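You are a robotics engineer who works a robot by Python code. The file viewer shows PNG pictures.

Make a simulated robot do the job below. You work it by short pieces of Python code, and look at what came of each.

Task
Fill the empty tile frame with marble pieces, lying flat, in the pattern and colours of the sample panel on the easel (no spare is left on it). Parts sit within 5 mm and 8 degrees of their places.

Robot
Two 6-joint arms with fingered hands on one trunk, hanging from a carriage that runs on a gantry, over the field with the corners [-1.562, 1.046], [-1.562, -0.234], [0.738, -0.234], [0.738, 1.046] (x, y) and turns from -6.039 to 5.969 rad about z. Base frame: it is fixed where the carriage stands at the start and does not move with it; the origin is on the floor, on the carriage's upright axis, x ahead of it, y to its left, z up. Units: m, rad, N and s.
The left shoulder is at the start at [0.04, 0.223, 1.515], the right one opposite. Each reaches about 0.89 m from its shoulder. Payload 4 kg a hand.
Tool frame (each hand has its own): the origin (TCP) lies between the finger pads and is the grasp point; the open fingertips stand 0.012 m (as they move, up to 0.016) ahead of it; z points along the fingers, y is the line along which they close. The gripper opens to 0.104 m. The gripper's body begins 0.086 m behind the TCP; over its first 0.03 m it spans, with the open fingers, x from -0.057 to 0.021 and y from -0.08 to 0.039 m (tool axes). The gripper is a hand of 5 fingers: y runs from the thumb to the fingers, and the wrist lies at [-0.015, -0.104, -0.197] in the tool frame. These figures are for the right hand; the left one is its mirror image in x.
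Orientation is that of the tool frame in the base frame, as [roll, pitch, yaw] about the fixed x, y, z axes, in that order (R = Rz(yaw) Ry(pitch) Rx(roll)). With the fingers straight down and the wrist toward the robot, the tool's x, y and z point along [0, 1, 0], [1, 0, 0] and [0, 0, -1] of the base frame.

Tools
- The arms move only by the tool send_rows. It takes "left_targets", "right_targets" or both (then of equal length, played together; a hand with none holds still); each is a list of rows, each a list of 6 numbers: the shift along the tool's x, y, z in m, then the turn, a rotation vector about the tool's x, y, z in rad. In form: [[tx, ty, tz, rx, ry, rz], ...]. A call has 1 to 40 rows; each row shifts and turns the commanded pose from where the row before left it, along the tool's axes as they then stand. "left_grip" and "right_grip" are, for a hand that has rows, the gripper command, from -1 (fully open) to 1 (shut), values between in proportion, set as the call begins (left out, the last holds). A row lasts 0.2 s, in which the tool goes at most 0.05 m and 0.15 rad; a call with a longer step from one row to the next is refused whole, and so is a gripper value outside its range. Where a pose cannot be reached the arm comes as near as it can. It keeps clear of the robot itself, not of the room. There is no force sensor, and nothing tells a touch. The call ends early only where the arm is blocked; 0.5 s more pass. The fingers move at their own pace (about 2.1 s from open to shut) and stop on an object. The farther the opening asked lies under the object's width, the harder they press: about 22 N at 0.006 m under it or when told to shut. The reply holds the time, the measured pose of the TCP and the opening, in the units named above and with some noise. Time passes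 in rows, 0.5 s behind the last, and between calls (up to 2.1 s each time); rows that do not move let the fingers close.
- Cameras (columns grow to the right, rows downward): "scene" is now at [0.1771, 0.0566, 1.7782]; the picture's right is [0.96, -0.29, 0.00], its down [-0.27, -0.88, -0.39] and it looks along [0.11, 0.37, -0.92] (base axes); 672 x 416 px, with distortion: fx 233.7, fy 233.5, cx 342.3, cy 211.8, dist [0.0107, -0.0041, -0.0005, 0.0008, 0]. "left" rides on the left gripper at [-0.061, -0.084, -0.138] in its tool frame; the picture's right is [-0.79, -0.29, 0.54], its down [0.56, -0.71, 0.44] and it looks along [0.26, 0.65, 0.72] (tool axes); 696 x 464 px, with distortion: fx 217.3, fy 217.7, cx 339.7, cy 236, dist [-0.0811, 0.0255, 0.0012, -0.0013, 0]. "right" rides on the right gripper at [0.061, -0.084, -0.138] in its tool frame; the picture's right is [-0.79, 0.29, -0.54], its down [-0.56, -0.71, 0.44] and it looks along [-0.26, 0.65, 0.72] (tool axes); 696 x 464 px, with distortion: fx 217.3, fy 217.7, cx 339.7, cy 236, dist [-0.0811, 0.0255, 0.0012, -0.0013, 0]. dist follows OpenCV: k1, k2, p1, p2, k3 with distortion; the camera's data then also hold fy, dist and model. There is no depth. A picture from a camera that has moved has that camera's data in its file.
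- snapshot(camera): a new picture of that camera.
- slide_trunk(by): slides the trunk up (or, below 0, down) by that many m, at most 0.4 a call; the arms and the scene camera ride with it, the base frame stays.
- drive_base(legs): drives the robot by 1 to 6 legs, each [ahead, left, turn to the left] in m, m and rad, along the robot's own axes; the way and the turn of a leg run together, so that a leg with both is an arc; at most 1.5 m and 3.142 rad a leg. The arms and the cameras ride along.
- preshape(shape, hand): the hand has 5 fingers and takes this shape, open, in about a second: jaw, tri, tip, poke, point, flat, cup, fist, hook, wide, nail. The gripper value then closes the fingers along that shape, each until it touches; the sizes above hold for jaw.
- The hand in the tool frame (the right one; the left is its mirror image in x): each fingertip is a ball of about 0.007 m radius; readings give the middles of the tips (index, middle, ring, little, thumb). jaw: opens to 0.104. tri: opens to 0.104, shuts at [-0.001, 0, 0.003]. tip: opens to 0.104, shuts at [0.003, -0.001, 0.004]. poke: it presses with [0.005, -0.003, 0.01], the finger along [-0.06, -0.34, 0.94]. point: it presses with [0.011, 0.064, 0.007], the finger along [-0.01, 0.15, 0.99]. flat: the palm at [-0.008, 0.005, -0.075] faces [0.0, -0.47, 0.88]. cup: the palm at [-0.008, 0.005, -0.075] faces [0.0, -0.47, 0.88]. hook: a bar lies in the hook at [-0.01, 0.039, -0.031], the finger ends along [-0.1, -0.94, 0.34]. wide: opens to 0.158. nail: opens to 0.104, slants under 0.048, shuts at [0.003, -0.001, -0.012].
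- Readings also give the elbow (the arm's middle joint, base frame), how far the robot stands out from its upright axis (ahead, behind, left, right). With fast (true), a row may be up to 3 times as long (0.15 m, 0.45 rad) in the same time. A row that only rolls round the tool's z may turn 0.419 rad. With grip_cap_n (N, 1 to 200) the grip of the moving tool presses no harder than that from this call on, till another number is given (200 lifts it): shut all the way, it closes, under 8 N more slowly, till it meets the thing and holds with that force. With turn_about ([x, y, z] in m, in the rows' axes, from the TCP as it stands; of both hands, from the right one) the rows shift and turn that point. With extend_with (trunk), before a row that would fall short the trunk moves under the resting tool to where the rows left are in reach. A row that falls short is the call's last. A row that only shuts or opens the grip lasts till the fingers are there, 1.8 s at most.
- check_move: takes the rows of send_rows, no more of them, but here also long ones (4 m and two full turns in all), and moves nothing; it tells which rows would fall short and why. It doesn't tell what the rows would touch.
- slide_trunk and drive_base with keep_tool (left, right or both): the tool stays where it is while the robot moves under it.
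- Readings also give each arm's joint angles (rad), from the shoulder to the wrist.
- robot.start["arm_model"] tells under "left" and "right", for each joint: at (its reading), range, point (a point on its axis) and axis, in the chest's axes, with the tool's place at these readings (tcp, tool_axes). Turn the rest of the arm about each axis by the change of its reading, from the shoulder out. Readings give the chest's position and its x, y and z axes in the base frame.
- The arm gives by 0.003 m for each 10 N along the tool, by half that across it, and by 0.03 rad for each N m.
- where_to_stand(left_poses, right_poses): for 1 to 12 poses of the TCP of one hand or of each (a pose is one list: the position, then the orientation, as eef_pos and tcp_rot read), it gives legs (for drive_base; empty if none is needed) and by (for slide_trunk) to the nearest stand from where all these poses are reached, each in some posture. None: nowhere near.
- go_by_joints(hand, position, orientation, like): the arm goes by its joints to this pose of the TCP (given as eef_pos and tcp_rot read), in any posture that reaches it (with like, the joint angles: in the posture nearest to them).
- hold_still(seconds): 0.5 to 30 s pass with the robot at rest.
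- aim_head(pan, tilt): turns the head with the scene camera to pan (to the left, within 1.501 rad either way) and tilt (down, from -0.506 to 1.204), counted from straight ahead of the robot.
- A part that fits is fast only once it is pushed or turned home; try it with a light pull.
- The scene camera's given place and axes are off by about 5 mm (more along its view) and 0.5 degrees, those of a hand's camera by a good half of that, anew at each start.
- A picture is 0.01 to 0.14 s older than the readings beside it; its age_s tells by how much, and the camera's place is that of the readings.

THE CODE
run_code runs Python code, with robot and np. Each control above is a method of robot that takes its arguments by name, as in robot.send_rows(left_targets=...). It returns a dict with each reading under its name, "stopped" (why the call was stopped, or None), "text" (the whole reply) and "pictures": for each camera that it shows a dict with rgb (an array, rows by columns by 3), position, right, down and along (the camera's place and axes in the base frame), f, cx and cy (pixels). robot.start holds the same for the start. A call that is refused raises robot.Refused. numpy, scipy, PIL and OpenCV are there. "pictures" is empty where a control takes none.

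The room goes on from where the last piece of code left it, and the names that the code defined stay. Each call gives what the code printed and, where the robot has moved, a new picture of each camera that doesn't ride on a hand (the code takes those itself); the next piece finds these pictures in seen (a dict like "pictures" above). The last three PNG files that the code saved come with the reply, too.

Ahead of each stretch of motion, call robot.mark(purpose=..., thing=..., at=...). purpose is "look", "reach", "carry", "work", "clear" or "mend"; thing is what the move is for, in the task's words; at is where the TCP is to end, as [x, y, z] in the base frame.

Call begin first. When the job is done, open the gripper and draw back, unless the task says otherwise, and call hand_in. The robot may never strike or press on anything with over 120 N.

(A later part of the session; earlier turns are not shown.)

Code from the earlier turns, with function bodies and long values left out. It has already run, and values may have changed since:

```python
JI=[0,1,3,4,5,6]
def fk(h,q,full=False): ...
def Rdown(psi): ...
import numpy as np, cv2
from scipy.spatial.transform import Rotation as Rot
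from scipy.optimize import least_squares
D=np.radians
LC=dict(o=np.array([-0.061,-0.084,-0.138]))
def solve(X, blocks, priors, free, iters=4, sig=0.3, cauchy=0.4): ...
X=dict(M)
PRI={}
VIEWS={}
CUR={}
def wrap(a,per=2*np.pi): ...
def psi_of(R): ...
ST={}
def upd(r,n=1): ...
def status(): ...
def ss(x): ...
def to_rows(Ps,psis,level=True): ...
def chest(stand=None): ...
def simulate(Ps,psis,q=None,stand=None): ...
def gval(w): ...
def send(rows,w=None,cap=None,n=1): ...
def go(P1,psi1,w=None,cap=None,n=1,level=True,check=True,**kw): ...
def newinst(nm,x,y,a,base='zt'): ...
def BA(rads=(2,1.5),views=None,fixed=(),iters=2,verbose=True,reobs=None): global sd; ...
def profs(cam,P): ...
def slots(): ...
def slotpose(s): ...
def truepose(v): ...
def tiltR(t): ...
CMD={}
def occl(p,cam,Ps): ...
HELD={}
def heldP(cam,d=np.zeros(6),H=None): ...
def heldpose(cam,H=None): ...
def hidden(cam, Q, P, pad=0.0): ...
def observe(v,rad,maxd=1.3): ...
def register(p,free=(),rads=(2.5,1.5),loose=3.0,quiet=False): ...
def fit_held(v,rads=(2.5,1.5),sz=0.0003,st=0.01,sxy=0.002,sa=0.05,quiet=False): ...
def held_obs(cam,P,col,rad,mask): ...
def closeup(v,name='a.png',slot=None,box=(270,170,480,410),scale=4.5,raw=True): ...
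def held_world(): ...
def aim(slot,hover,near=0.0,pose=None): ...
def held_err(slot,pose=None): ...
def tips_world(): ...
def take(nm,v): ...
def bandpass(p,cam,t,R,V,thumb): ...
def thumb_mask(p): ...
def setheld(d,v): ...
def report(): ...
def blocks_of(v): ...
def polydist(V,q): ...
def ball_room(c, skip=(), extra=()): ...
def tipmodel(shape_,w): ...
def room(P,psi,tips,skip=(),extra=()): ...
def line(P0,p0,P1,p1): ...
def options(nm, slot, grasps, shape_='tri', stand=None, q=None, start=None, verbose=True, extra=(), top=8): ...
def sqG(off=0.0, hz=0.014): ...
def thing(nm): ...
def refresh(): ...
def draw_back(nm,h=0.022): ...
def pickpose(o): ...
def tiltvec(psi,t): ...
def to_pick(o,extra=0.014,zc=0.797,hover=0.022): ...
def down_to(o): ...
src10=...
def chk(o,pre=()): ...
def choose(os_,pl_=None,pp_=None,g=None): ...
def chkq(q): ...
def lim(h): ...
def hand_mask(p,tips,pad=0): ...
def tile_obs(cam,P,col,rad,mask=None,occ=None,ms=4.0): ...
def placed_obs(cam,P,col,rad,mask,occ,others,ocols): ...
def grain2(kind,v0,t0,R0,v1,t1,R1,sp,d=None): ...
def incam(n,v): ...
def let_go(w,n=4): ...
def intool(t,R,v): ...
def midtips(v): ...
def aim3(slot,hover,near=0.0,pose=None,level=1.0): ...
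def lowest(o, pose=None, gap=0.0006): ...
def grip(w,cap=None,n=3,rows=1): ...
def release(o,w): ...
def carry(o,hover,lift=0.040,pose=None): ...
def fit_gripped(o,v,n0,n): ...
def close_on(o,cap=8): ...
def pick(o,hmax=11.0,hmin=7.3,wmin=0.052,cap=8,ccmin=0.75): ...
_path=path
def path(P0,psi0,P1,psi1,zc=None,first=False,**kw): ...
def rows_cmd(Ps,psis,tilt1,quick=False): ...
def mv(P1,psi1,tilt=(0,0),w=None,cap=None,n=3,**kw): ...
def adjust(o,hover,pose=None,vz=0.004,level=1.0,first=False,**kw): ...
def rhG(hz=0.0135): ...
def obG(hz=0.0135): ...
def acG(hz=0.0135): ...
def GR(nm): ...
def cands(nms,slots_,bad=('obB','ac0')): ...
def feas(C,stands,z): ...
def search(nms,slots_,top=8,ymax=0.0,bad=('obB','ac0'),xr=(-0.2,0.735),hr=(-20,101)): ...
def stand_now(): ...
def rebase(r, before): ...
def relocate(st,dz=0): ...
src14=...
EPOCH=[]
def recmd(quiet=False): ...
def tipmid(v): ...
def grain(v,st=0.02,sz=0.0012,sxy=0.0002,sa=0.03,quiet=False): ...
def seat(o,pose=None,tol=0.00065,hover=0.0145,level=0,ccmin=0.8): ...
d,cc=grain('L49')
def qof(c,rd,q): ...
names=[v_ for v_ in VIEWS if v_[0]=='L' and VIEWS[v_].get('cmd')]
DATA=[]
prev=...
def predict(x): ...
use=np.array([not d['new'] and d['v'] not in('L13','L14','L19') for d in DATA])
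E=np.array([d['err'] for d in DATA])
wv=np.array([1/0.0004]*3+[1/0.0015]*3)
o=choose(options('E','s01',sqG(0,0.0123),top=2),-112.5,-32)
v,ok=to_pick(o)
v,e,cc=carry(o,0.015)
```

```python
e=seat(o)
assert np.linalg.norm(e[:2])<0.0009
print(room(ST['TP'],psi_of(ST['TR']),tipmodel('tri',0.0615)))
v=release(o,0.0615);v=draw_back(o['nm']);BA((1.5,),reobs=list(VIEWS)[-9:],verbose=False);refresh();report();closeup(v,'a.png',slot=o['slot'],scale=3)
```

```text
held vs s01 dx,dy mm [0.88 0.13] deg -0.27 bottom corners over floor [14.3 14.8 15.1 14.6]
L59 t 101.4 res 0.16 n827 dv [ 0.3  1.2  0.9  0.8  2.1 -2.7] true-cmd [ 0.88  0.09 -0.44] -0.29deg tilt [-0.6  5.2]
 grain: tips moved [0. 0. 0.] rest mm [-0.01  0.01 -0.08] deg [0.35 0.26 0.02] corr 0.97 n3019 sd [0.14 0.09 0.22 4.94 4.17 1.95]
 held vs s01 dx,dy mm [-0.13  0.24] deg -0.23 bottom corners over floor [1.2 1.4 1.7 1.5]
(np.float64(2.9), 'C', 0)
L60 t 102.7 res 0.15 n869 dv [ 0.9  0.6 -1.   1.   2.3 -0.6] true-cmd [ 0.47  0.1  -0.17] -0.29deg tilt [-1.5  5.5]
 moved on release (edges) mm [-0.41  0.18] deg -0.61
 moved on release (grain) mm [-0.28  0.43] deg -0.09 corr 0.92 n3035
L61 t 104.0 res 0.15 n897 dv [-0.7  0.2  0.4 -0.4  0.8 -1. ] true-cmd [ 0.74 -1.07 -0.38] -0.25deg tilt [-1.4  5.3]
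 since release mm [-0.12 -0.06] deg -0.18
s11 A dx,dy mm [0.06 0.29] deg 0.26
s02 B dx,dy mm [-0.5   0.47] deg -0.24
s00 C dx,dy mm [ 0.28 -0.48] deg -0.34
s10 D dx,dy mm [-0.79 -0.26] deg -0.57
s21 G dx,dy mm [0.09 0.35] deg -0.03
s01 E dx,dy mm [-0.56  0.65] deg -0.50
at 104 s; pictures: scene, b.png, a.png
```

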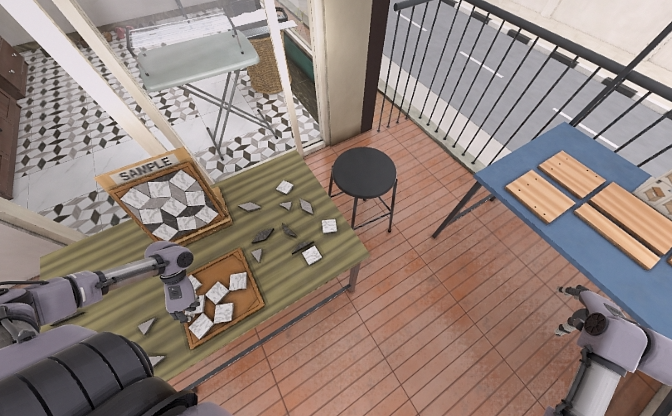

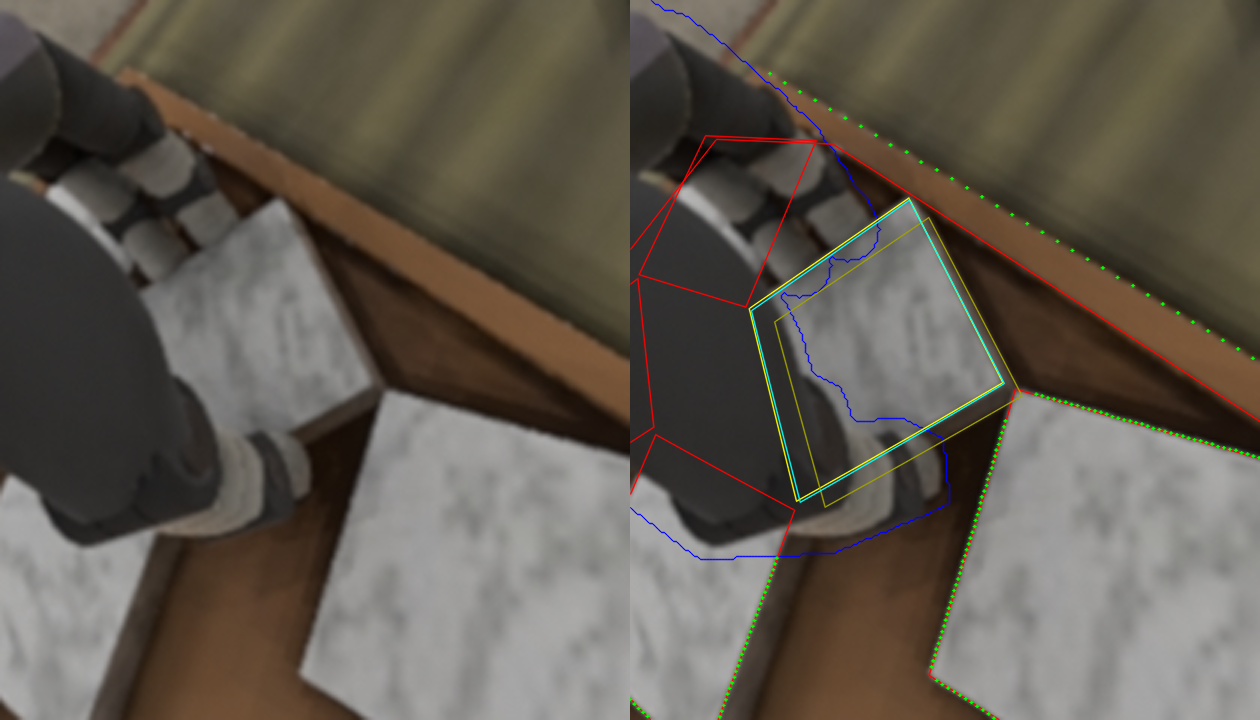

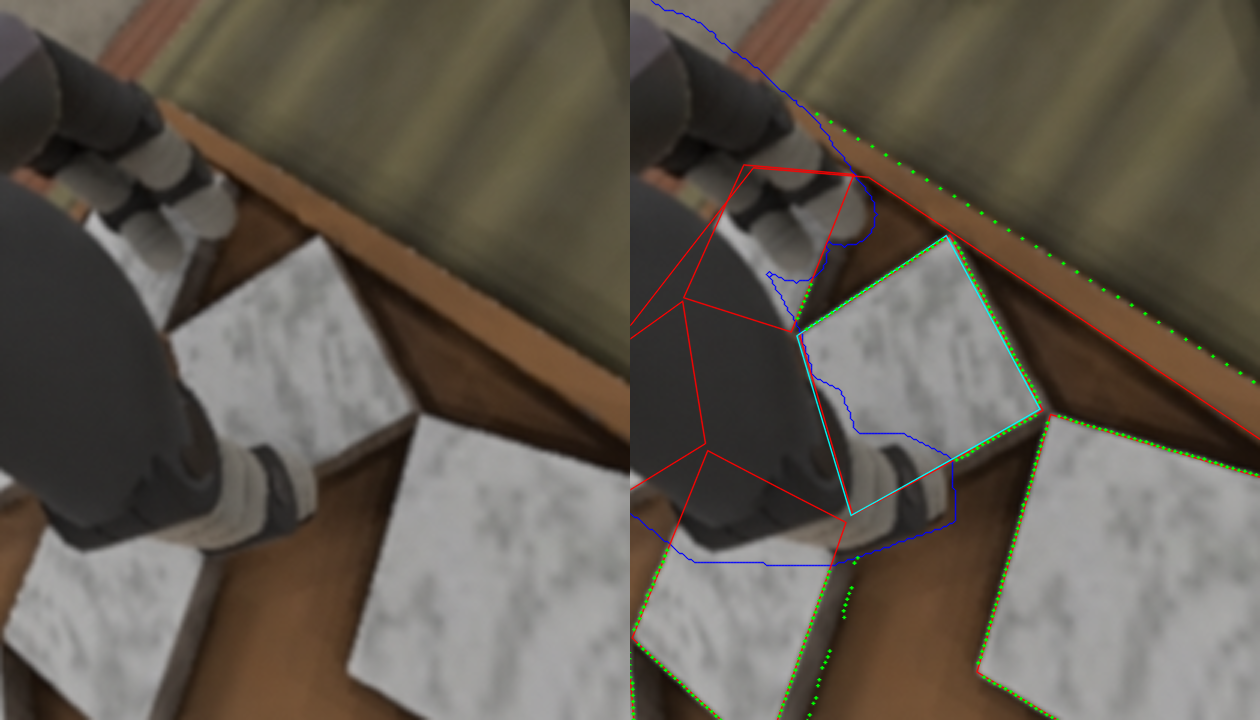

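```python
recmd()
o=choose(options('H','s12',sqG(0,0.0123),top=2),-22.5,-24)
assert chk(o)
v,ok=to_pick(o);o['vh']=v;print(ok);closeup(v,'c.png',scale=3)
assert ok
pick(o)
v,e,cc=carry(o,0.015);closeup(v,'b.png',slot=o['slot'],scale=3);print(lowest(o))
```

```text
command frame shifted [ 0.2 -0.2 -0.2  1.6 -0.1 -0.2]
0 H s12 sq0 pick -23 place -112 travel 10.0 margin 0.23 sv 0.058 step 0.17 ['307.8', 'rim', '0'] ['-1.5', 'rim', '1.9']
1 H s12 sq0 pick -23 place -22 travel 12.2 margin 0.29 sv 0.051 step 0.30 ['307.8', 'rim', '0'] ['8.6', 'B', '0']
11 every row is in reach
L62 t 108.0 res 0.15 n265 dv [-0.6 -0.1  0.  -2.1  0.4 -0.2] true-cmd [-0.01  0.92 -0.29] 0.09deg tilt [-3.5 -2. ]
 piece vs map mm [ 0.38 -0.6 ] deg -0.41 points 76 res 0.15
True
L63 t 109.2 res 0.18 n241 dv [-0.3 -0.7 -1.8 -0.1  3.3 -1.1] true-cmd [-0.45  1.55  0.29] 0.17deg tilt [-5.5 -0. ]
 at grasp: error in tool axes mm [ 0.41 -0.64 -0.59] tips over base [8.5 9.1 9.1]
L64 t 111.1 res 0.17 n175 dv [-0.4  1.5  0.8 -1.   0.5 -1.4] true-cmd [-0.8   0.97 -0.05] 0.17deg tilt [-1.4 -1.2]
 w 0.0528 tips [[-0.008, 0.0333, 0.0035], [0.0102, 0.0333, 0.0037], [-0.0008, -0.0361, 0.003]] over base [9.6 9.4 8.9]
 moved by grip (grain) mm [-2.18  0.78] deg 0.70 corr 0.88 n3095 sd [0.07 0.04 2.57]
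L65 t 115.1 res 0.16 n1219 dv [-0.   0.6  0.6 -0.2  2.4 -0.3] true-cmd [ 0.28  0.5  -1.07] -0.17deg tilt [-2.4 -1.9]
 grain: tips moved [0. 0. 0.] rest mm [ 0.02  0.08 -0.1 ] deg [1.   0.04 0.1 ] corr 0.99 n3015 sd [0.1  0.06 0.15 2.48 2.58 1.1 ]
 held vs s12 dx,dy mm [ 1.2  -0.26] deg -0.24 bottom corners over floor [13.4 14.4 14.4 13.5]
0.0008
at 115 s; pictures: scene, c.png, a.png, b.png
```

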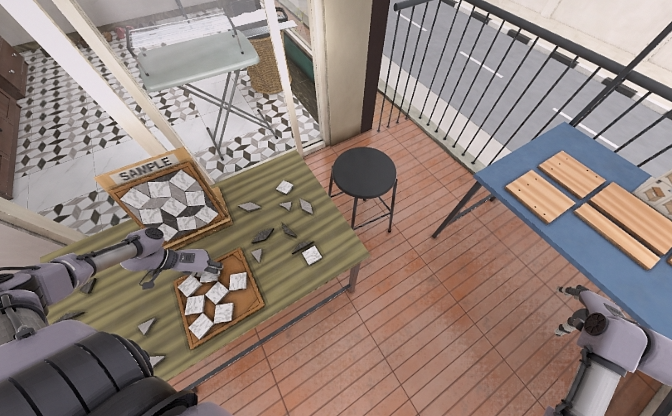

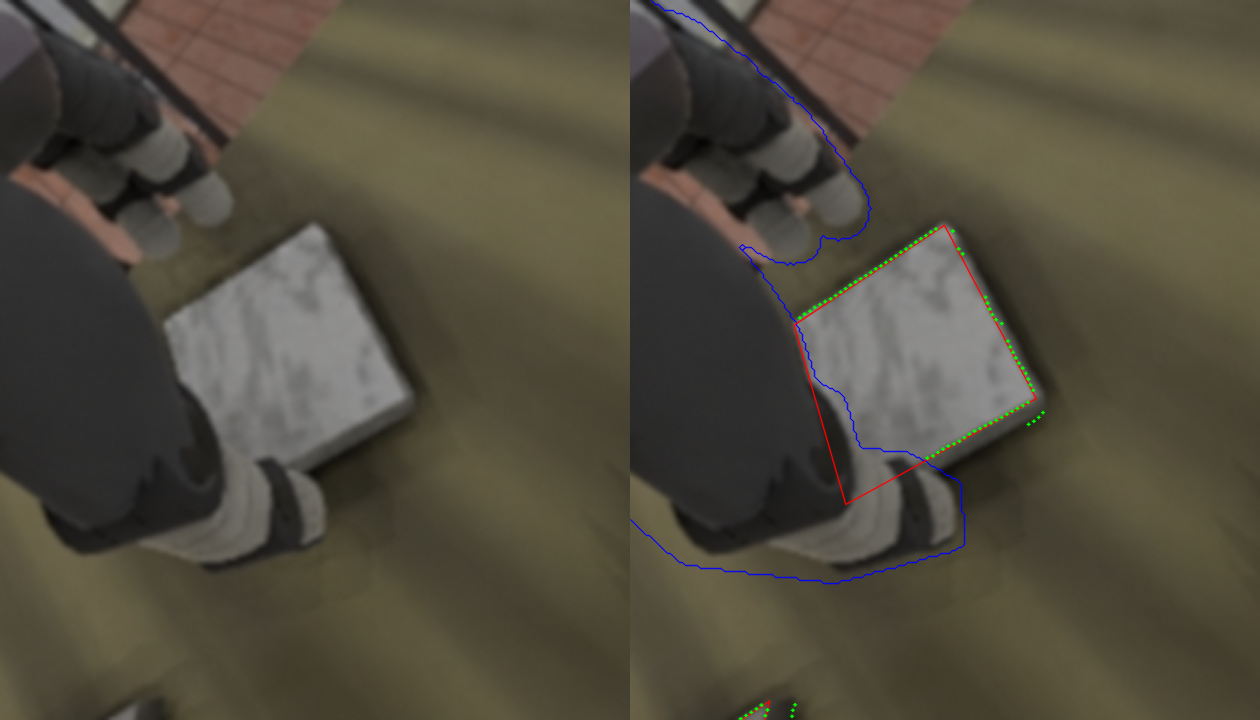

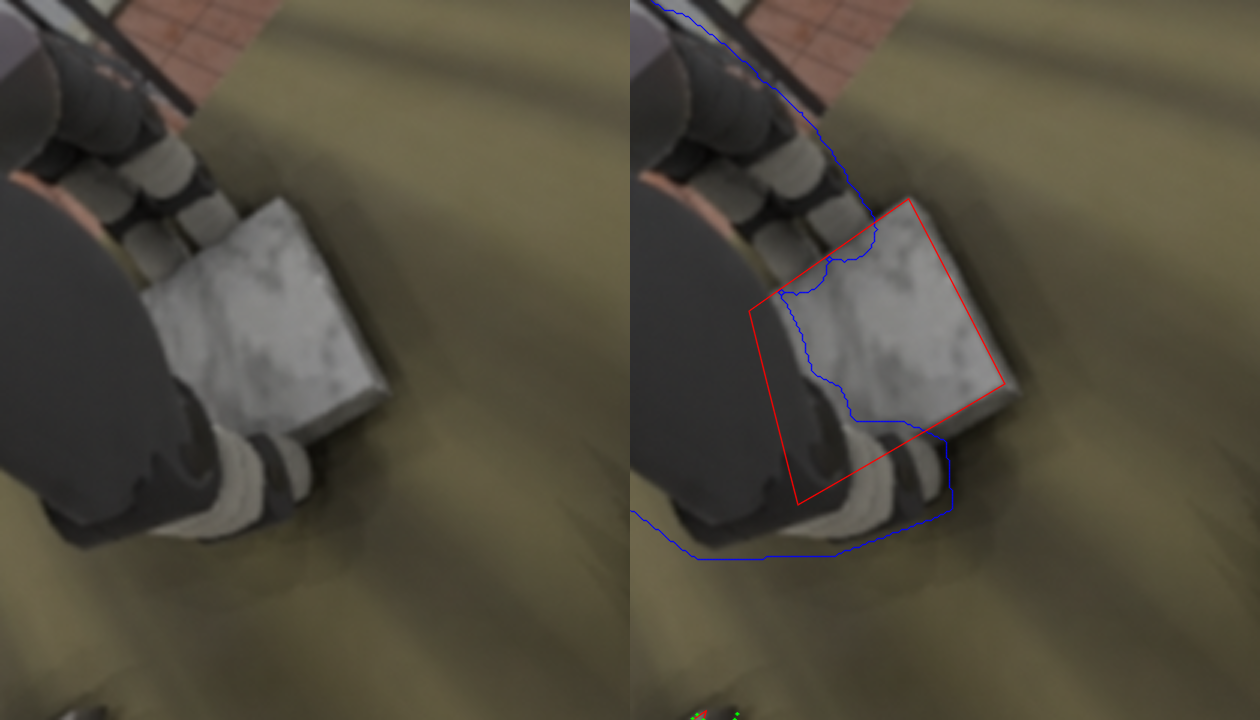

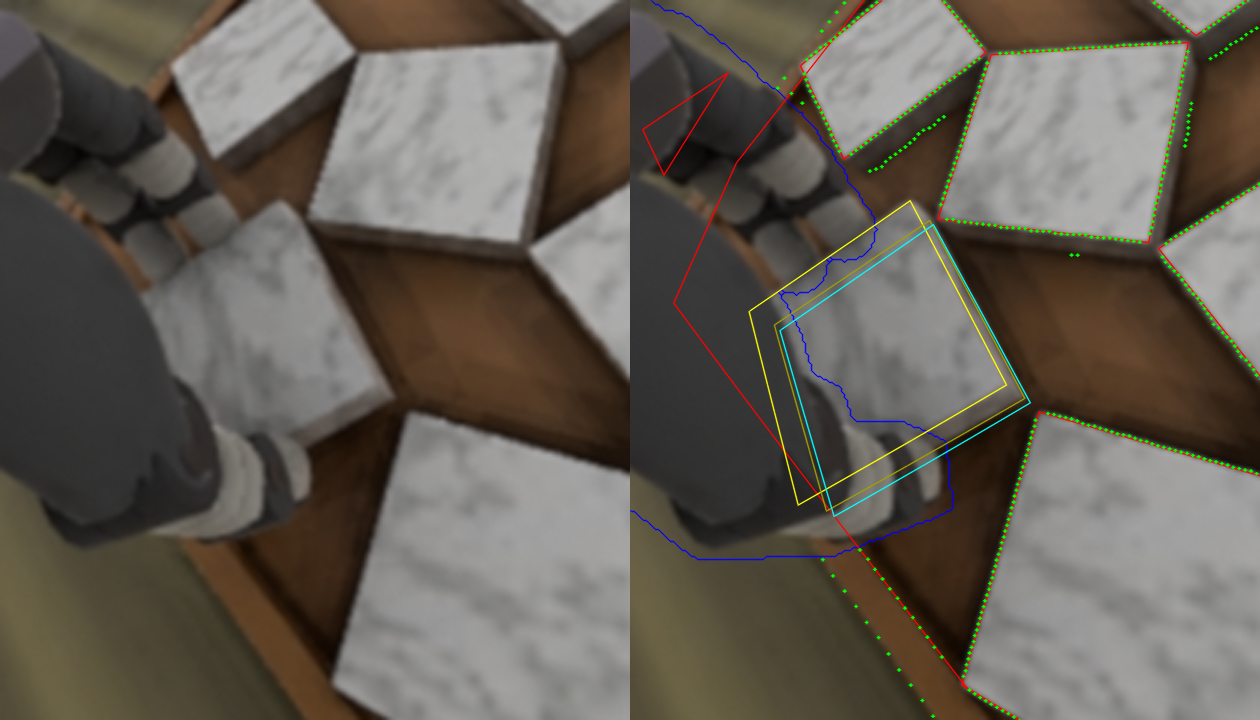

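```python
def local_fit(n0,v):
    B=[b for v_ in VIEWS if v_!=v for b in blocks_of(v_) if n0+'x' in b[0]]
    B=[(a,f,w*0.5) for a,f,w in B]
    for it in range(2):
        observe(v,1.5);solve(X,B+blocks_of(v),PRI,[n0+a for a in 'xya']+[v+'d%d'%k for k in range(6)],2)
src10=src10.replace("observe(v,1.5);sd,res=solve(X,[b for v_ in VIEWS for b in blocks_of(v_) if n0+'x' in b[0]],PRI,[n0+a for a in 'xya'],2)","local_fit(n0,v);refresh()")
exec(src10[src10.index('def to_pick'):src10.index('def down_to')])
local_fit(o['n0'],o['vh']);fit_gripped(o,o['vg'],o['n0'],o['n']);CUR['H']=o['n'];take('H',o['vg']);d,cc=grain(ST['v']);setheld(d,ST['v'])
e=seat(o)
assert np.linalg.norm(e[:2])<0.0009
v=release(o,0.063);v=draw_back(o['nm']);BA((1.5,),reobs=list(VIEWS)[-9:],verbose=False);refresh();report();closeup(v,'a.png',slot=o['slot'],scale=3)
```

```text
moved by grip (grain) mm [-2.04  0.76] deg 0.73 corr 0.87 n3102 sd [0.07 0.04 2.55]
 grain: tips moved [0. 0. 0.] rest mm [ 0.    0.07 -0.07] deg [1.   0.07 0.1 ] corr 0.99 n3027 sd [0.1  0.06 0.15 2.46 2.54 1.09]
 held vs s12 dx,dy mm [ 1.44 -0.34] deg -0.24 bottom corners over floor [13.4 14.4 14.5 13.5]
L66 t 116.6 res 0.16 n1201 dv [ 0.  -0.5  0.8 -0.7  2.9 -2.6] true-cmd [-0.95  0.15 -1.03] 0.04deg tilt [-3.7 -2. ]
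 grain: tips moved [ 1.2 -0.1  0. ] rest mm [ 0.15 -0.67 -0.06] deg [-0.1  -0.15 -0.58] corr 0.99 n3023 sd [0.11 0.06 0.16 2.72 2.76 1.26]
 held vs s12 dx,dy mm [-1.07 -0.17] deg -0.48 bottom corners over floor [1.2 1.  1.  1.2]
L67 t 117.4 res 0.15 n1205 dv [-0.5  0.7  0.2  0.7  0.8 -9.1] true-cmd [-0.04  0.95 -0.61] -0.27deg tilt [-3.9 -0.5]
 grain: tips moved [ 1.2 -0.1  0. ] rest mm [ 0.16 -0.67 -0.07] deg [-0.12 -0.21 -0.64] corr 0.99 n3009 sd [0.11 0.06 0.16 2.7  2.72 1.22]
 held vs s12 dx,dy mm [0.91 0.81] deg -0.36 bottom corners over floor [1.5 1.4 1.3 1.4]
Traceback (most recent call last):
  File "code68", line 11, in <module>
    assert np.linalg.norm(e[:2])<0.0009
           ^^^^^^^^^^^^^^^^^^^^^^^^^^^^
AssertionError
at 117 s; pictures: scene, b.png
```

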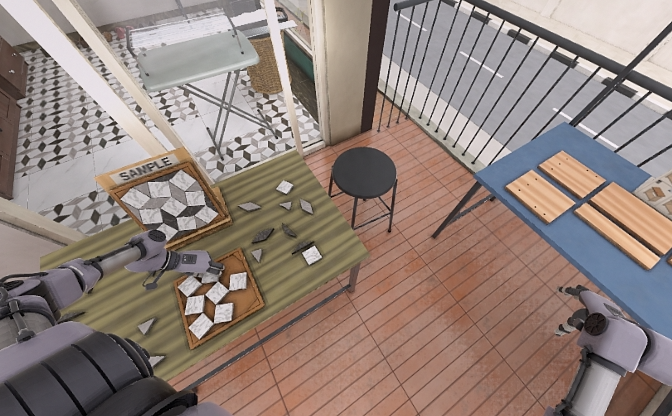

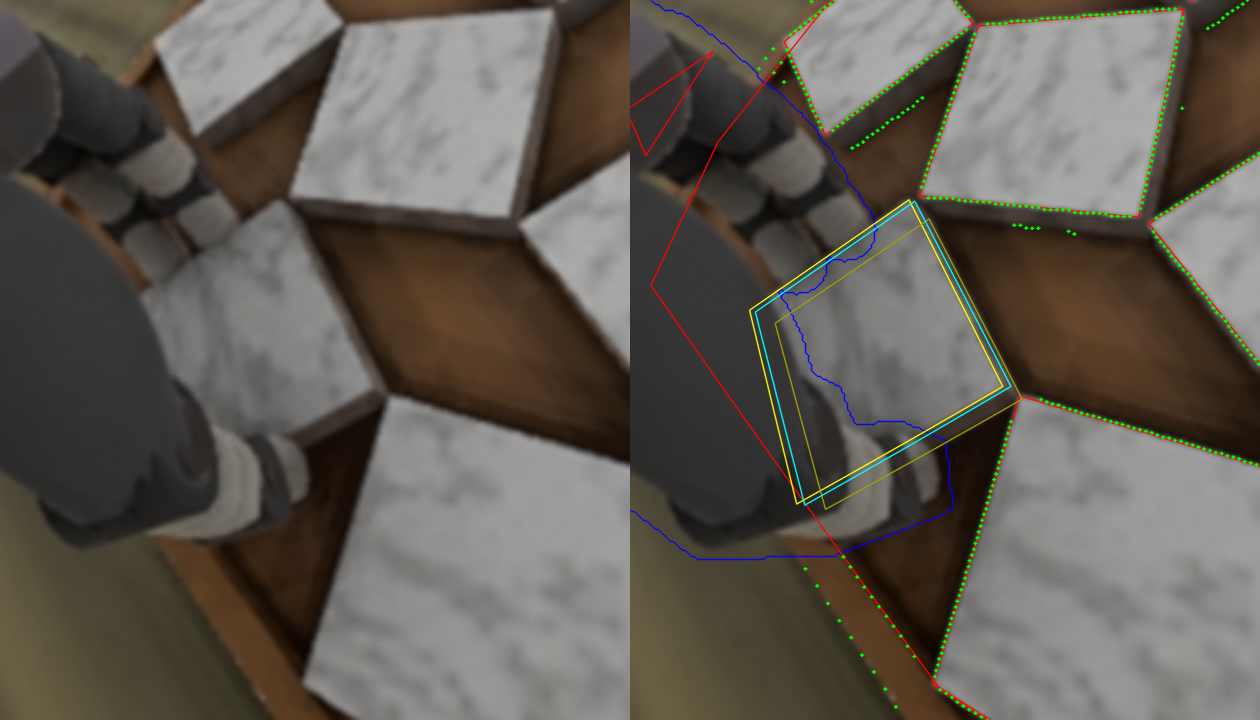

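```python
def wait(o,pose=None,t=0.5):
    p=upd(robot.hold_still(seconds=t),4);p['cmd']=dict(CMD);v=register(p);d,cc=grain(v);setheld(d,v);return held_err(o['slot'],pose)
e=wait(o);status()
```

```text
L68 t 117.9 res 0.15 n1204 dv [-0.2  0.1  0.   0.4  0.8 -3.6] true-cmd [-0.14  0.7  -0.67] 0.07deg tilt [-4. -1.]
 grain: tips moved [ 0.5 -0.2  0. ] rest mm [ 0.15 -0.37  0.04] deg [-0.18 -0.21 -0.09] corr 0.99 n3012 sd [0.11 0.06 0.16 2.58 2.68 1.18]
 held vs s12 dx,dy mm [0.64 0.29] deg 0.52 bottom corners over floor [1.6 1.4 1.3 1.5]
t 117.9 P [0.4551 0.3902 0.7689] psi -22.22 tilt [13.5 -8.2] eef-cam [-1.3 -0.2  1. ] w 0.0525
  tips [[-0.008, 0.0333, 0.0035], [0.0102, 0.0333, 0.0037], [0.0003, -0.0364, 0.0031]] q [-0.661  1.086  1.222  2.3   -0.834 -1.957]
at 118 s; pictures: scene
```

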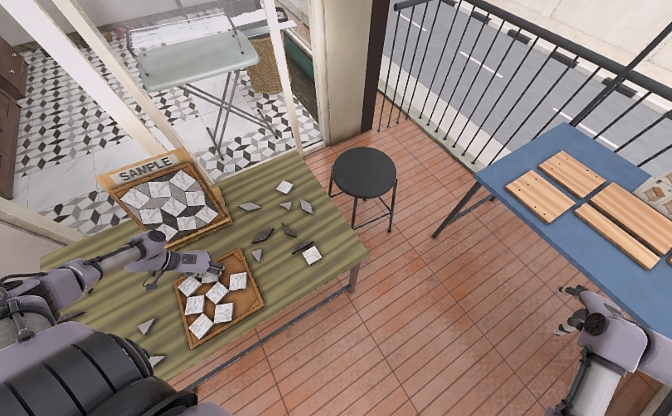

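```python
v=release(o,0.063);v=draw_back(o['nm']);BA((1.5,),reobs=list(VIEWS)[-9:],verbose=False);refresh();report();closeup(v,'a.png',slot=o['slot'],scale=3)
recmd();os_=options('F','s20',sqG(0,0.0128),top=6)
```

```text
L69 t 119.4 res 0.15 n1264 dv [-0.2  0.1  0.1  0.2  1.  -3.8] true-cmd [-0.2   0.86 -0.34] 0.06deg tilt [-4.3 -1.1]
 moved on release (edges) mm [-0.21 -0.23] deg -0.58
 moved on release (grain) mm [-0.29  0.02] deg -0.54 corr 0.91 n3038
L70 t 120.4 res 0.16 n1313 dv [-0.5 -0.2 -0.  -2.   1.6 -0.9] true-cmd [-0.53  1.13 -1.2 ] 0.12deg tilt [-5.  -0.1]
 since release mm [ 0.02 -0.43] deg -0.02
s11 A dx,dy mm [0.08 0.31] deg 0.23
s02 B dx,dy mm [-0.55  0.45] deg -0.28
s00 C dx,dy mm [ 0.34 -0.42] deg -0.37
s10 D dx,dy mm [-0.76 -0.19] deg -0.57
s21 G dx,dy mm [0.13 0.36] deg -0.06
s01 E dx,dy mm [-0.54  0.89] deg -0.49
s12 H dx,dy mm [ 0.33 -0.03] deg -0.05
 command frame shifted [-0.   0.3 -0.2 -0.8 -0.1  0.6]
0 F s20 sq0 pick 1 place -67 travel 10.3 margin 0.36 sv 0.047 step 0.41 ['31.9', 'od3', '0'] ['-4.3', 'rim', '4.3']
1 F s20 sq0 pick 1 place 23 travel 10.8 margin 0.08 sv 0.028 step 0.45 ['31.9', 'od3', '0'] ['-3.6', 'rim', '3.7']
2 F s20 sq3 pick -89 place -67 travel 10.8 margin 0.15 sv 0.063 step 0.29 ['-2.6', 'od3', '7.3'] ['-4.3', 'rim', '4.3']
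3 F s20 sq0 pick 1 place 113 travel 11.4 margin 0.24 sv 0.047 step 0.41 ['31.9', 'od3', '0'] ['-2.5', 'rim', '2.5']
4 F s20 sq1 pick 91 place 113 travel 13.6 margin 0.00 sv 0.016 step 1.24 ['-2.2', 'od3', '8.8'] ['-2.5', 'rim', '2.5']
5 F s20 sq3 pick -89 place 23 travel 15.3 margin 0.08 sv 0.027 step 0.59 ['-2.6', 'od3', '7.3'] ['-3.6', 'rim', '3.7']
at 120 s; pictures: scene, a.png
```

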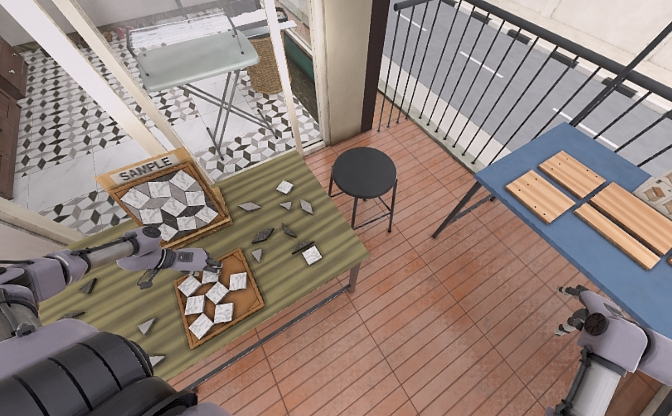

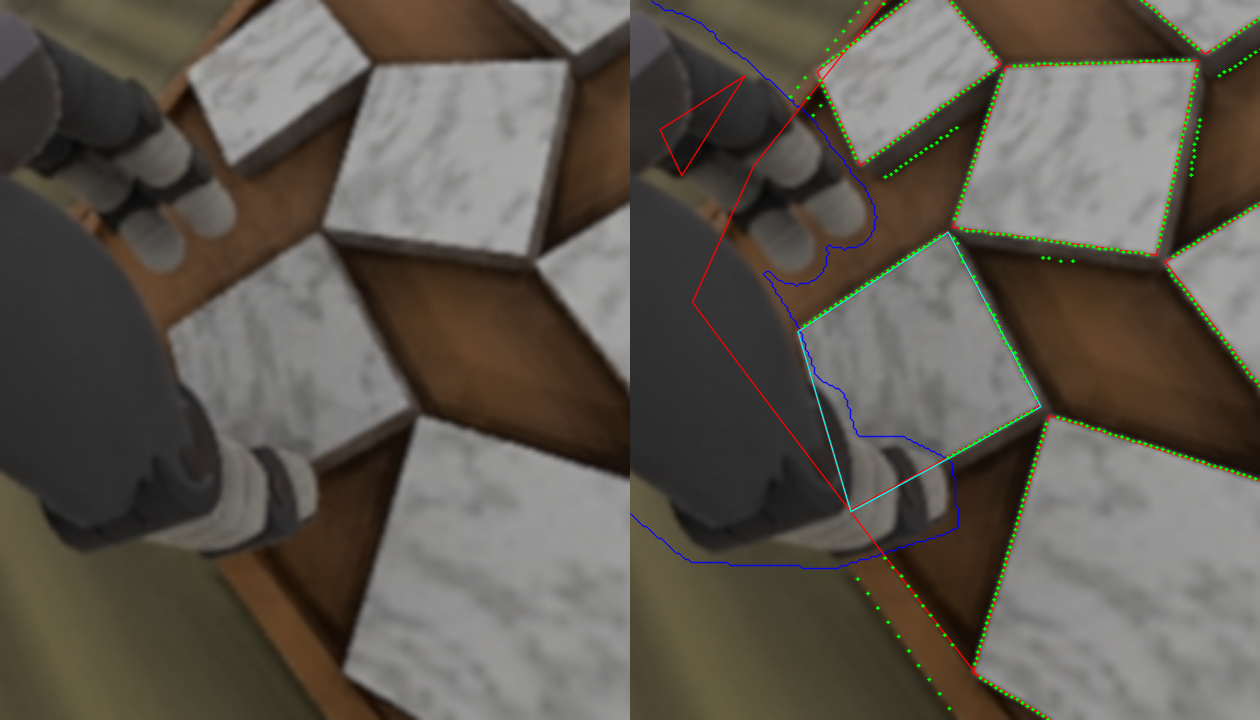

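```python
o=choose(os_,112.5,1);o['tl']=0.008;o['G']=o['G'][:4]+(0.0126,)
assert chk(o)
v,ok=to_pick(o);o['vh']=v;print(ok);closeup(v,'c.png',scale=3)
assert ok
pick(o)
v,e,cc=carry(o,0.015);closeup(v,'b.png',slot=o['slot'],scale=3);print(lowest(o))
```

```text
13 every row is in reach
L71 t 123.6 res 0.13 n267 dv [ 1.   1.   0.8  0.9 -1.3 -1.7] true-cmd [ 0.71 -1.66  0.  ] -0.16deg tilt [ 2.4 -4.3]
 piece vs map mm [ 0.11 -0.49] deg 0.08 points 66 res 0.09
True
L72 t 124.8 res 0.17 n253 dv [-0.3  0.3  0.1 -0.6  0.1 -0.2] true-cmd [-0.4  -0.52  0.1 ] -0.33deg tilt [ 1.  -3.9]
 at grasp: error in tool axes mm [ 1.12 -1.04 -0.18] tips over base [9.6 9.3 9.1]
L73 t 126.7 res 0.13 n176 dv [-0.1  0.2 -0.1 -0.3  0.1 -0.2] true-cmd [-0.19 -0.59 -0.1 ] -0.30deg tilt [ 0.3 -2.9]
 w 0.0526 tips [[-0.008, 0.0328, 0.0038], [0.0109, 0.0334, 0.0041], [-0.0007, -0.0363, 0.0033]] over base [9.1 8.7 9. ]
 moved by grip (grain) mm [-2.17  0.05] deg -0.10 corr 0.84 n3209 sd [0.07 0.04 2.57]
L74 t 131.3 res 0.20 n772 dv [ 0.1  1.4 -1.3  0.4  0.7  1.7] true-cmd [-0.04 -0.33  0.29] 0.11deg tilt [-0.7  4.4]
 grain: tips moved [0. 0. 0.] rest mm [-0.1   0.07  0.17] deg [-0.41 -0.09  0.19] corr 0.97 n3118 sd [0.14 0.09 0.23 5.05 4.24 1.91]
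 held vs s20 dx,dy mm [0.15 0.24] deg 0.60 bottom corners over floor [15.9 15.6 15.3 15.6]
0.0041580296339049465
at 131 s; pictures: scene, c.png, a.png, b.png
```

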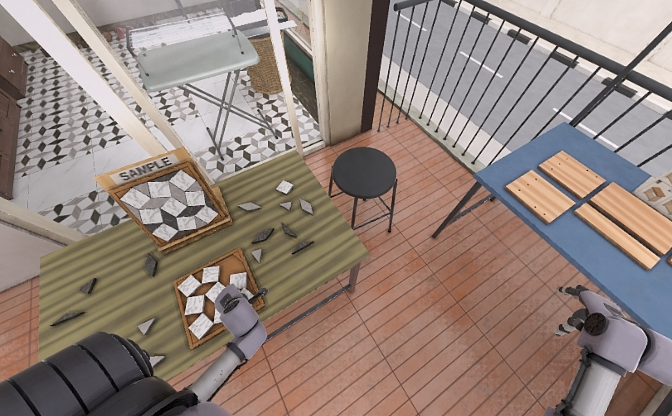

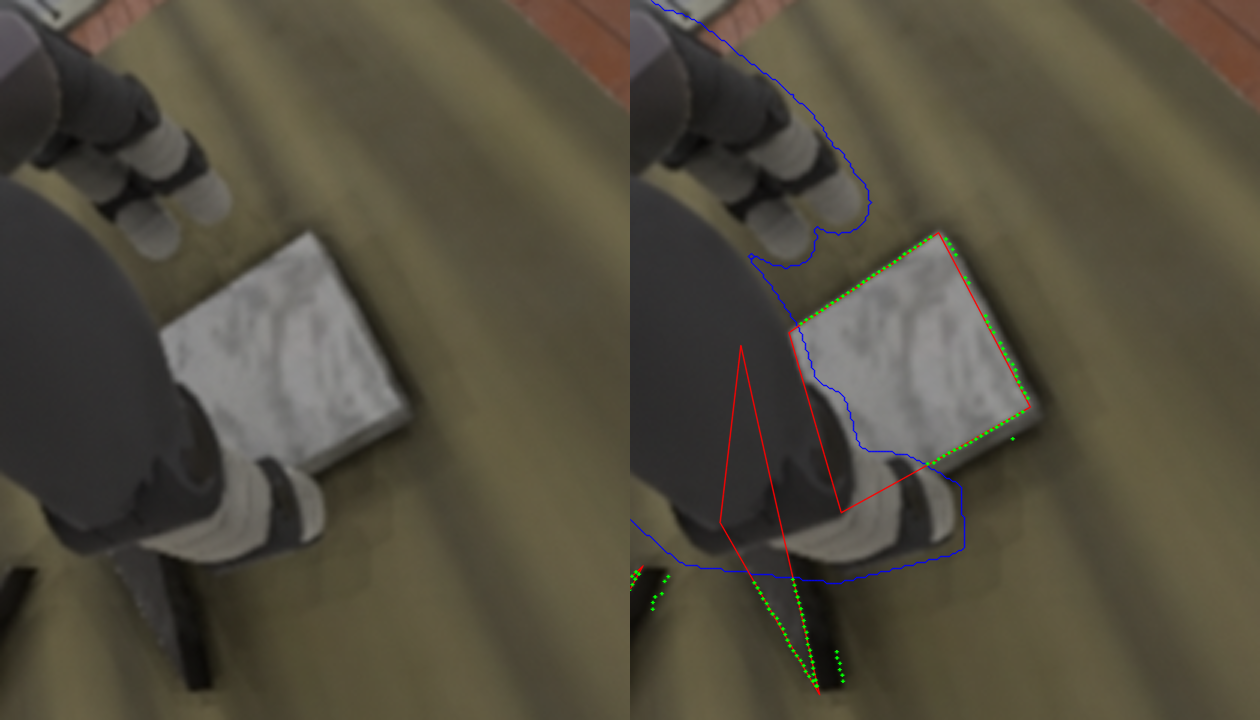

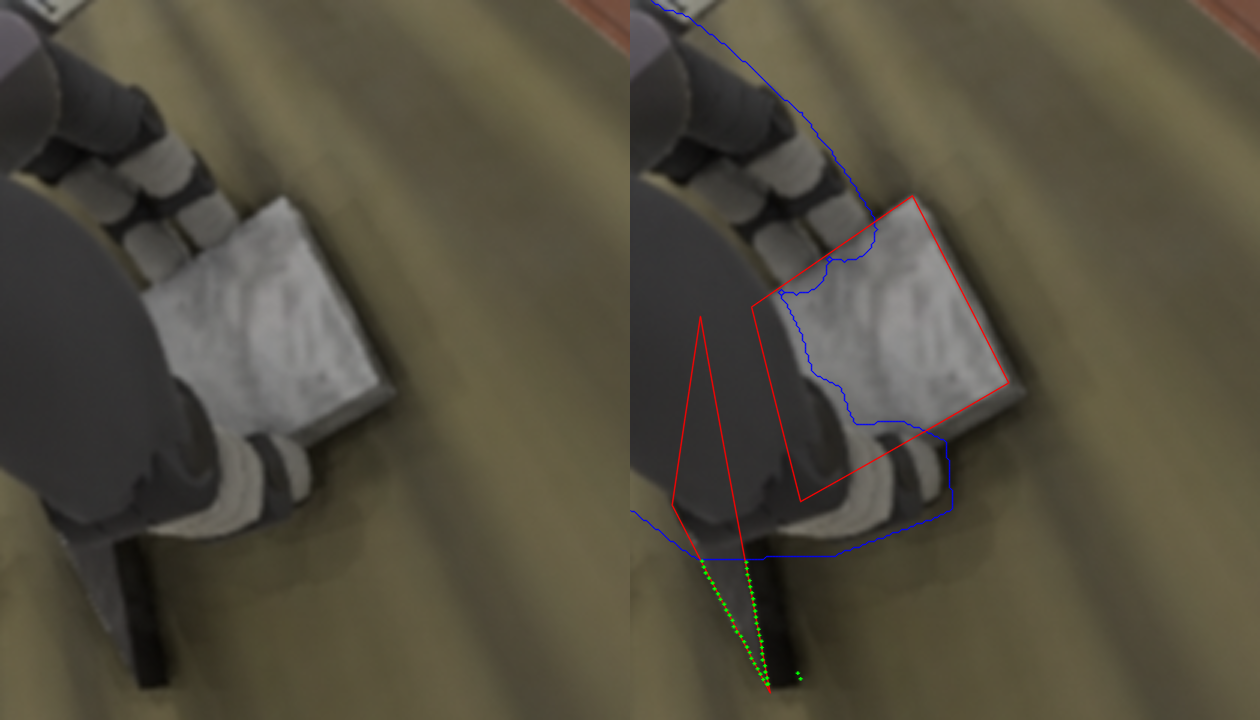

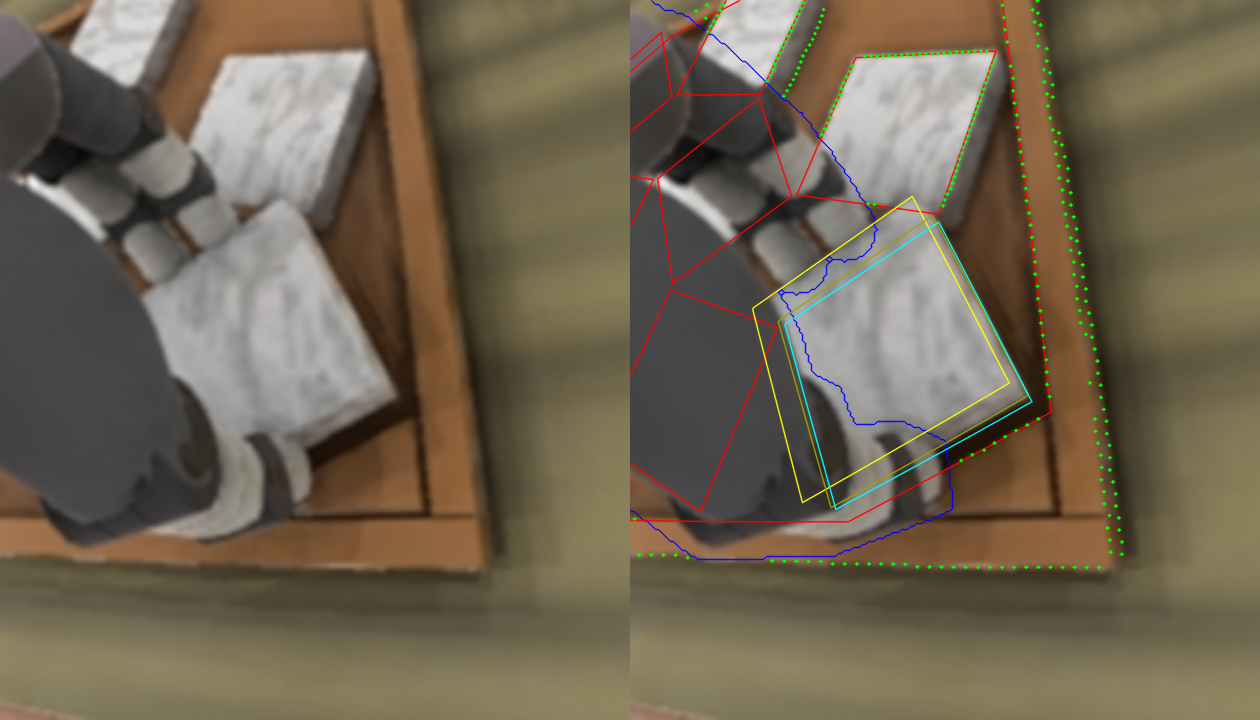

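```python
def mv(P1,psi1,tilt=(0,0),w=None,cap=None,n=3,settle=0,**kw):
    ps0=psi_of(CMD['R']);ps0=CMD['psi']+wrap(ps0-CMD['psi'])
    Ps,psis=path(CMD['P'],ps0,P1,psi1,**kw)
    sm=simulate(Ps,psis);assert sm is not None,'no ik'
    rows,P,R=rows_cmd(Ps,psis,tilt,kw.get('first',False))
    p=send(rows+[[0]*6]*settle,w,cap,n);CMD.update(P=P,R=R,psi=psi1);p['cmd']=dict(CMD);p['rows']=len(rows)
    return p
def adjust(o,hover,pose=None,vz=0.004,level=1.0,first=False,gain=1.0,**kw):
    Pt,pst,tl,_,_=aim3(o['slot'],hover,0,pose,level)
    Pt[:2]=CMD['P'][:2]+gain*(Pt[:2]-CMD['P'][:2]);pst=CMD['psi']+gain*(pst-CMD['psi'])
    p=mv(Pt,pst,tilt=tl,vz=vz,n=4,settle=1,**({'first':True} if first else {}))
    v=register(p);d,cc=grain(v,**kw);setheld(d,v);e=held_err(o['slot'],pose)
    return v,e,cc
e=seat(o,tol=0.0007)
assert np.linalg.norm(e[:2])<0.0009
print(room(ST['TP'],psi_of(ST['TR']),tipmodel('tri',0.0615)))
v=release(o,0.0615);v=draw_back(o['nm']);BA((1.5,),reobs=list(VIEWS)[-9:],verbose=False);refresh();report();closeup(v,'a.png',slot=o['slot'],scale=3)
```

```text
held vs s20 dx,dy mm [0.15 0.24] deg 0.60 bottom corners over floor [15.9 15.6 15.3 15.6]
L75 t 132.6 res 0.19 n742 dv [-0.1  0.   0.2 -0.  -0.6 -0.1] true-cmd [ 0.14 -0.22  0.29] 0.17deg tilt [0.5 3.7]
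 grain: tips moved [0. 0. 0.] rest mm [-0.11  0.08  0.17] deg [-0.39  0.08  0.27] corr 0.97 n3114 sd [0.14 0.09 0.23 5.13 4.34 1.94]
 held vs s20 dx,dy mm [0.19 0.05] deg 0.15 bottom corners over floor [4.7 4.4 4.3 4.6]
(np.float64(2.1), 'rim', 0)
L76 t 133.9 res 0.18 n808 dv [ 0.1 -0.   0.1 -0.1 -0.7 -0.1] true-cmd [ 0.2  -0.21  0.47] 0.16deg tilt [0.2 3.5]
 moved on release (edges) mm [ 0.01 -0.56] deg -0.42
 moved on release (grain) mm [-0.11 -0.67] deg -0.23 corr 0.90 n3129
L77 t 134.9 res 0.18 n842 dv [-0.8  0.8 -1.5 -1.2 -0.7  0.7] true-cmd [ 0.33 -0.11 -0.25] 0.19deg tilt [0.3 3.3]
 since release mm [ 0.05 -0.06] deg -0.12
s11 A dx,dy mm [0.08 0.31] deg 0.22
s02 B dx,dy mm [-0.57  0.46] deg -0.28
s00 C dx,dy mm [ 0.35 -0.42] deg -0.37
s10 D dx,dy mm [-0.75 -0.2 ] deg -0.57
s21 G dx,dy mm [0.17 0.35] deg -0.08
s01 E dx,dy mm [-0.54  0.9 ] deg -0.49
s12 H dx,dy mm [0.35 0.23] deg 0.23
s20 F dx,dy mm [ 0.15 -0.63] deg -0.21
at 135 s; pictures: scene, b.png, a.png
```

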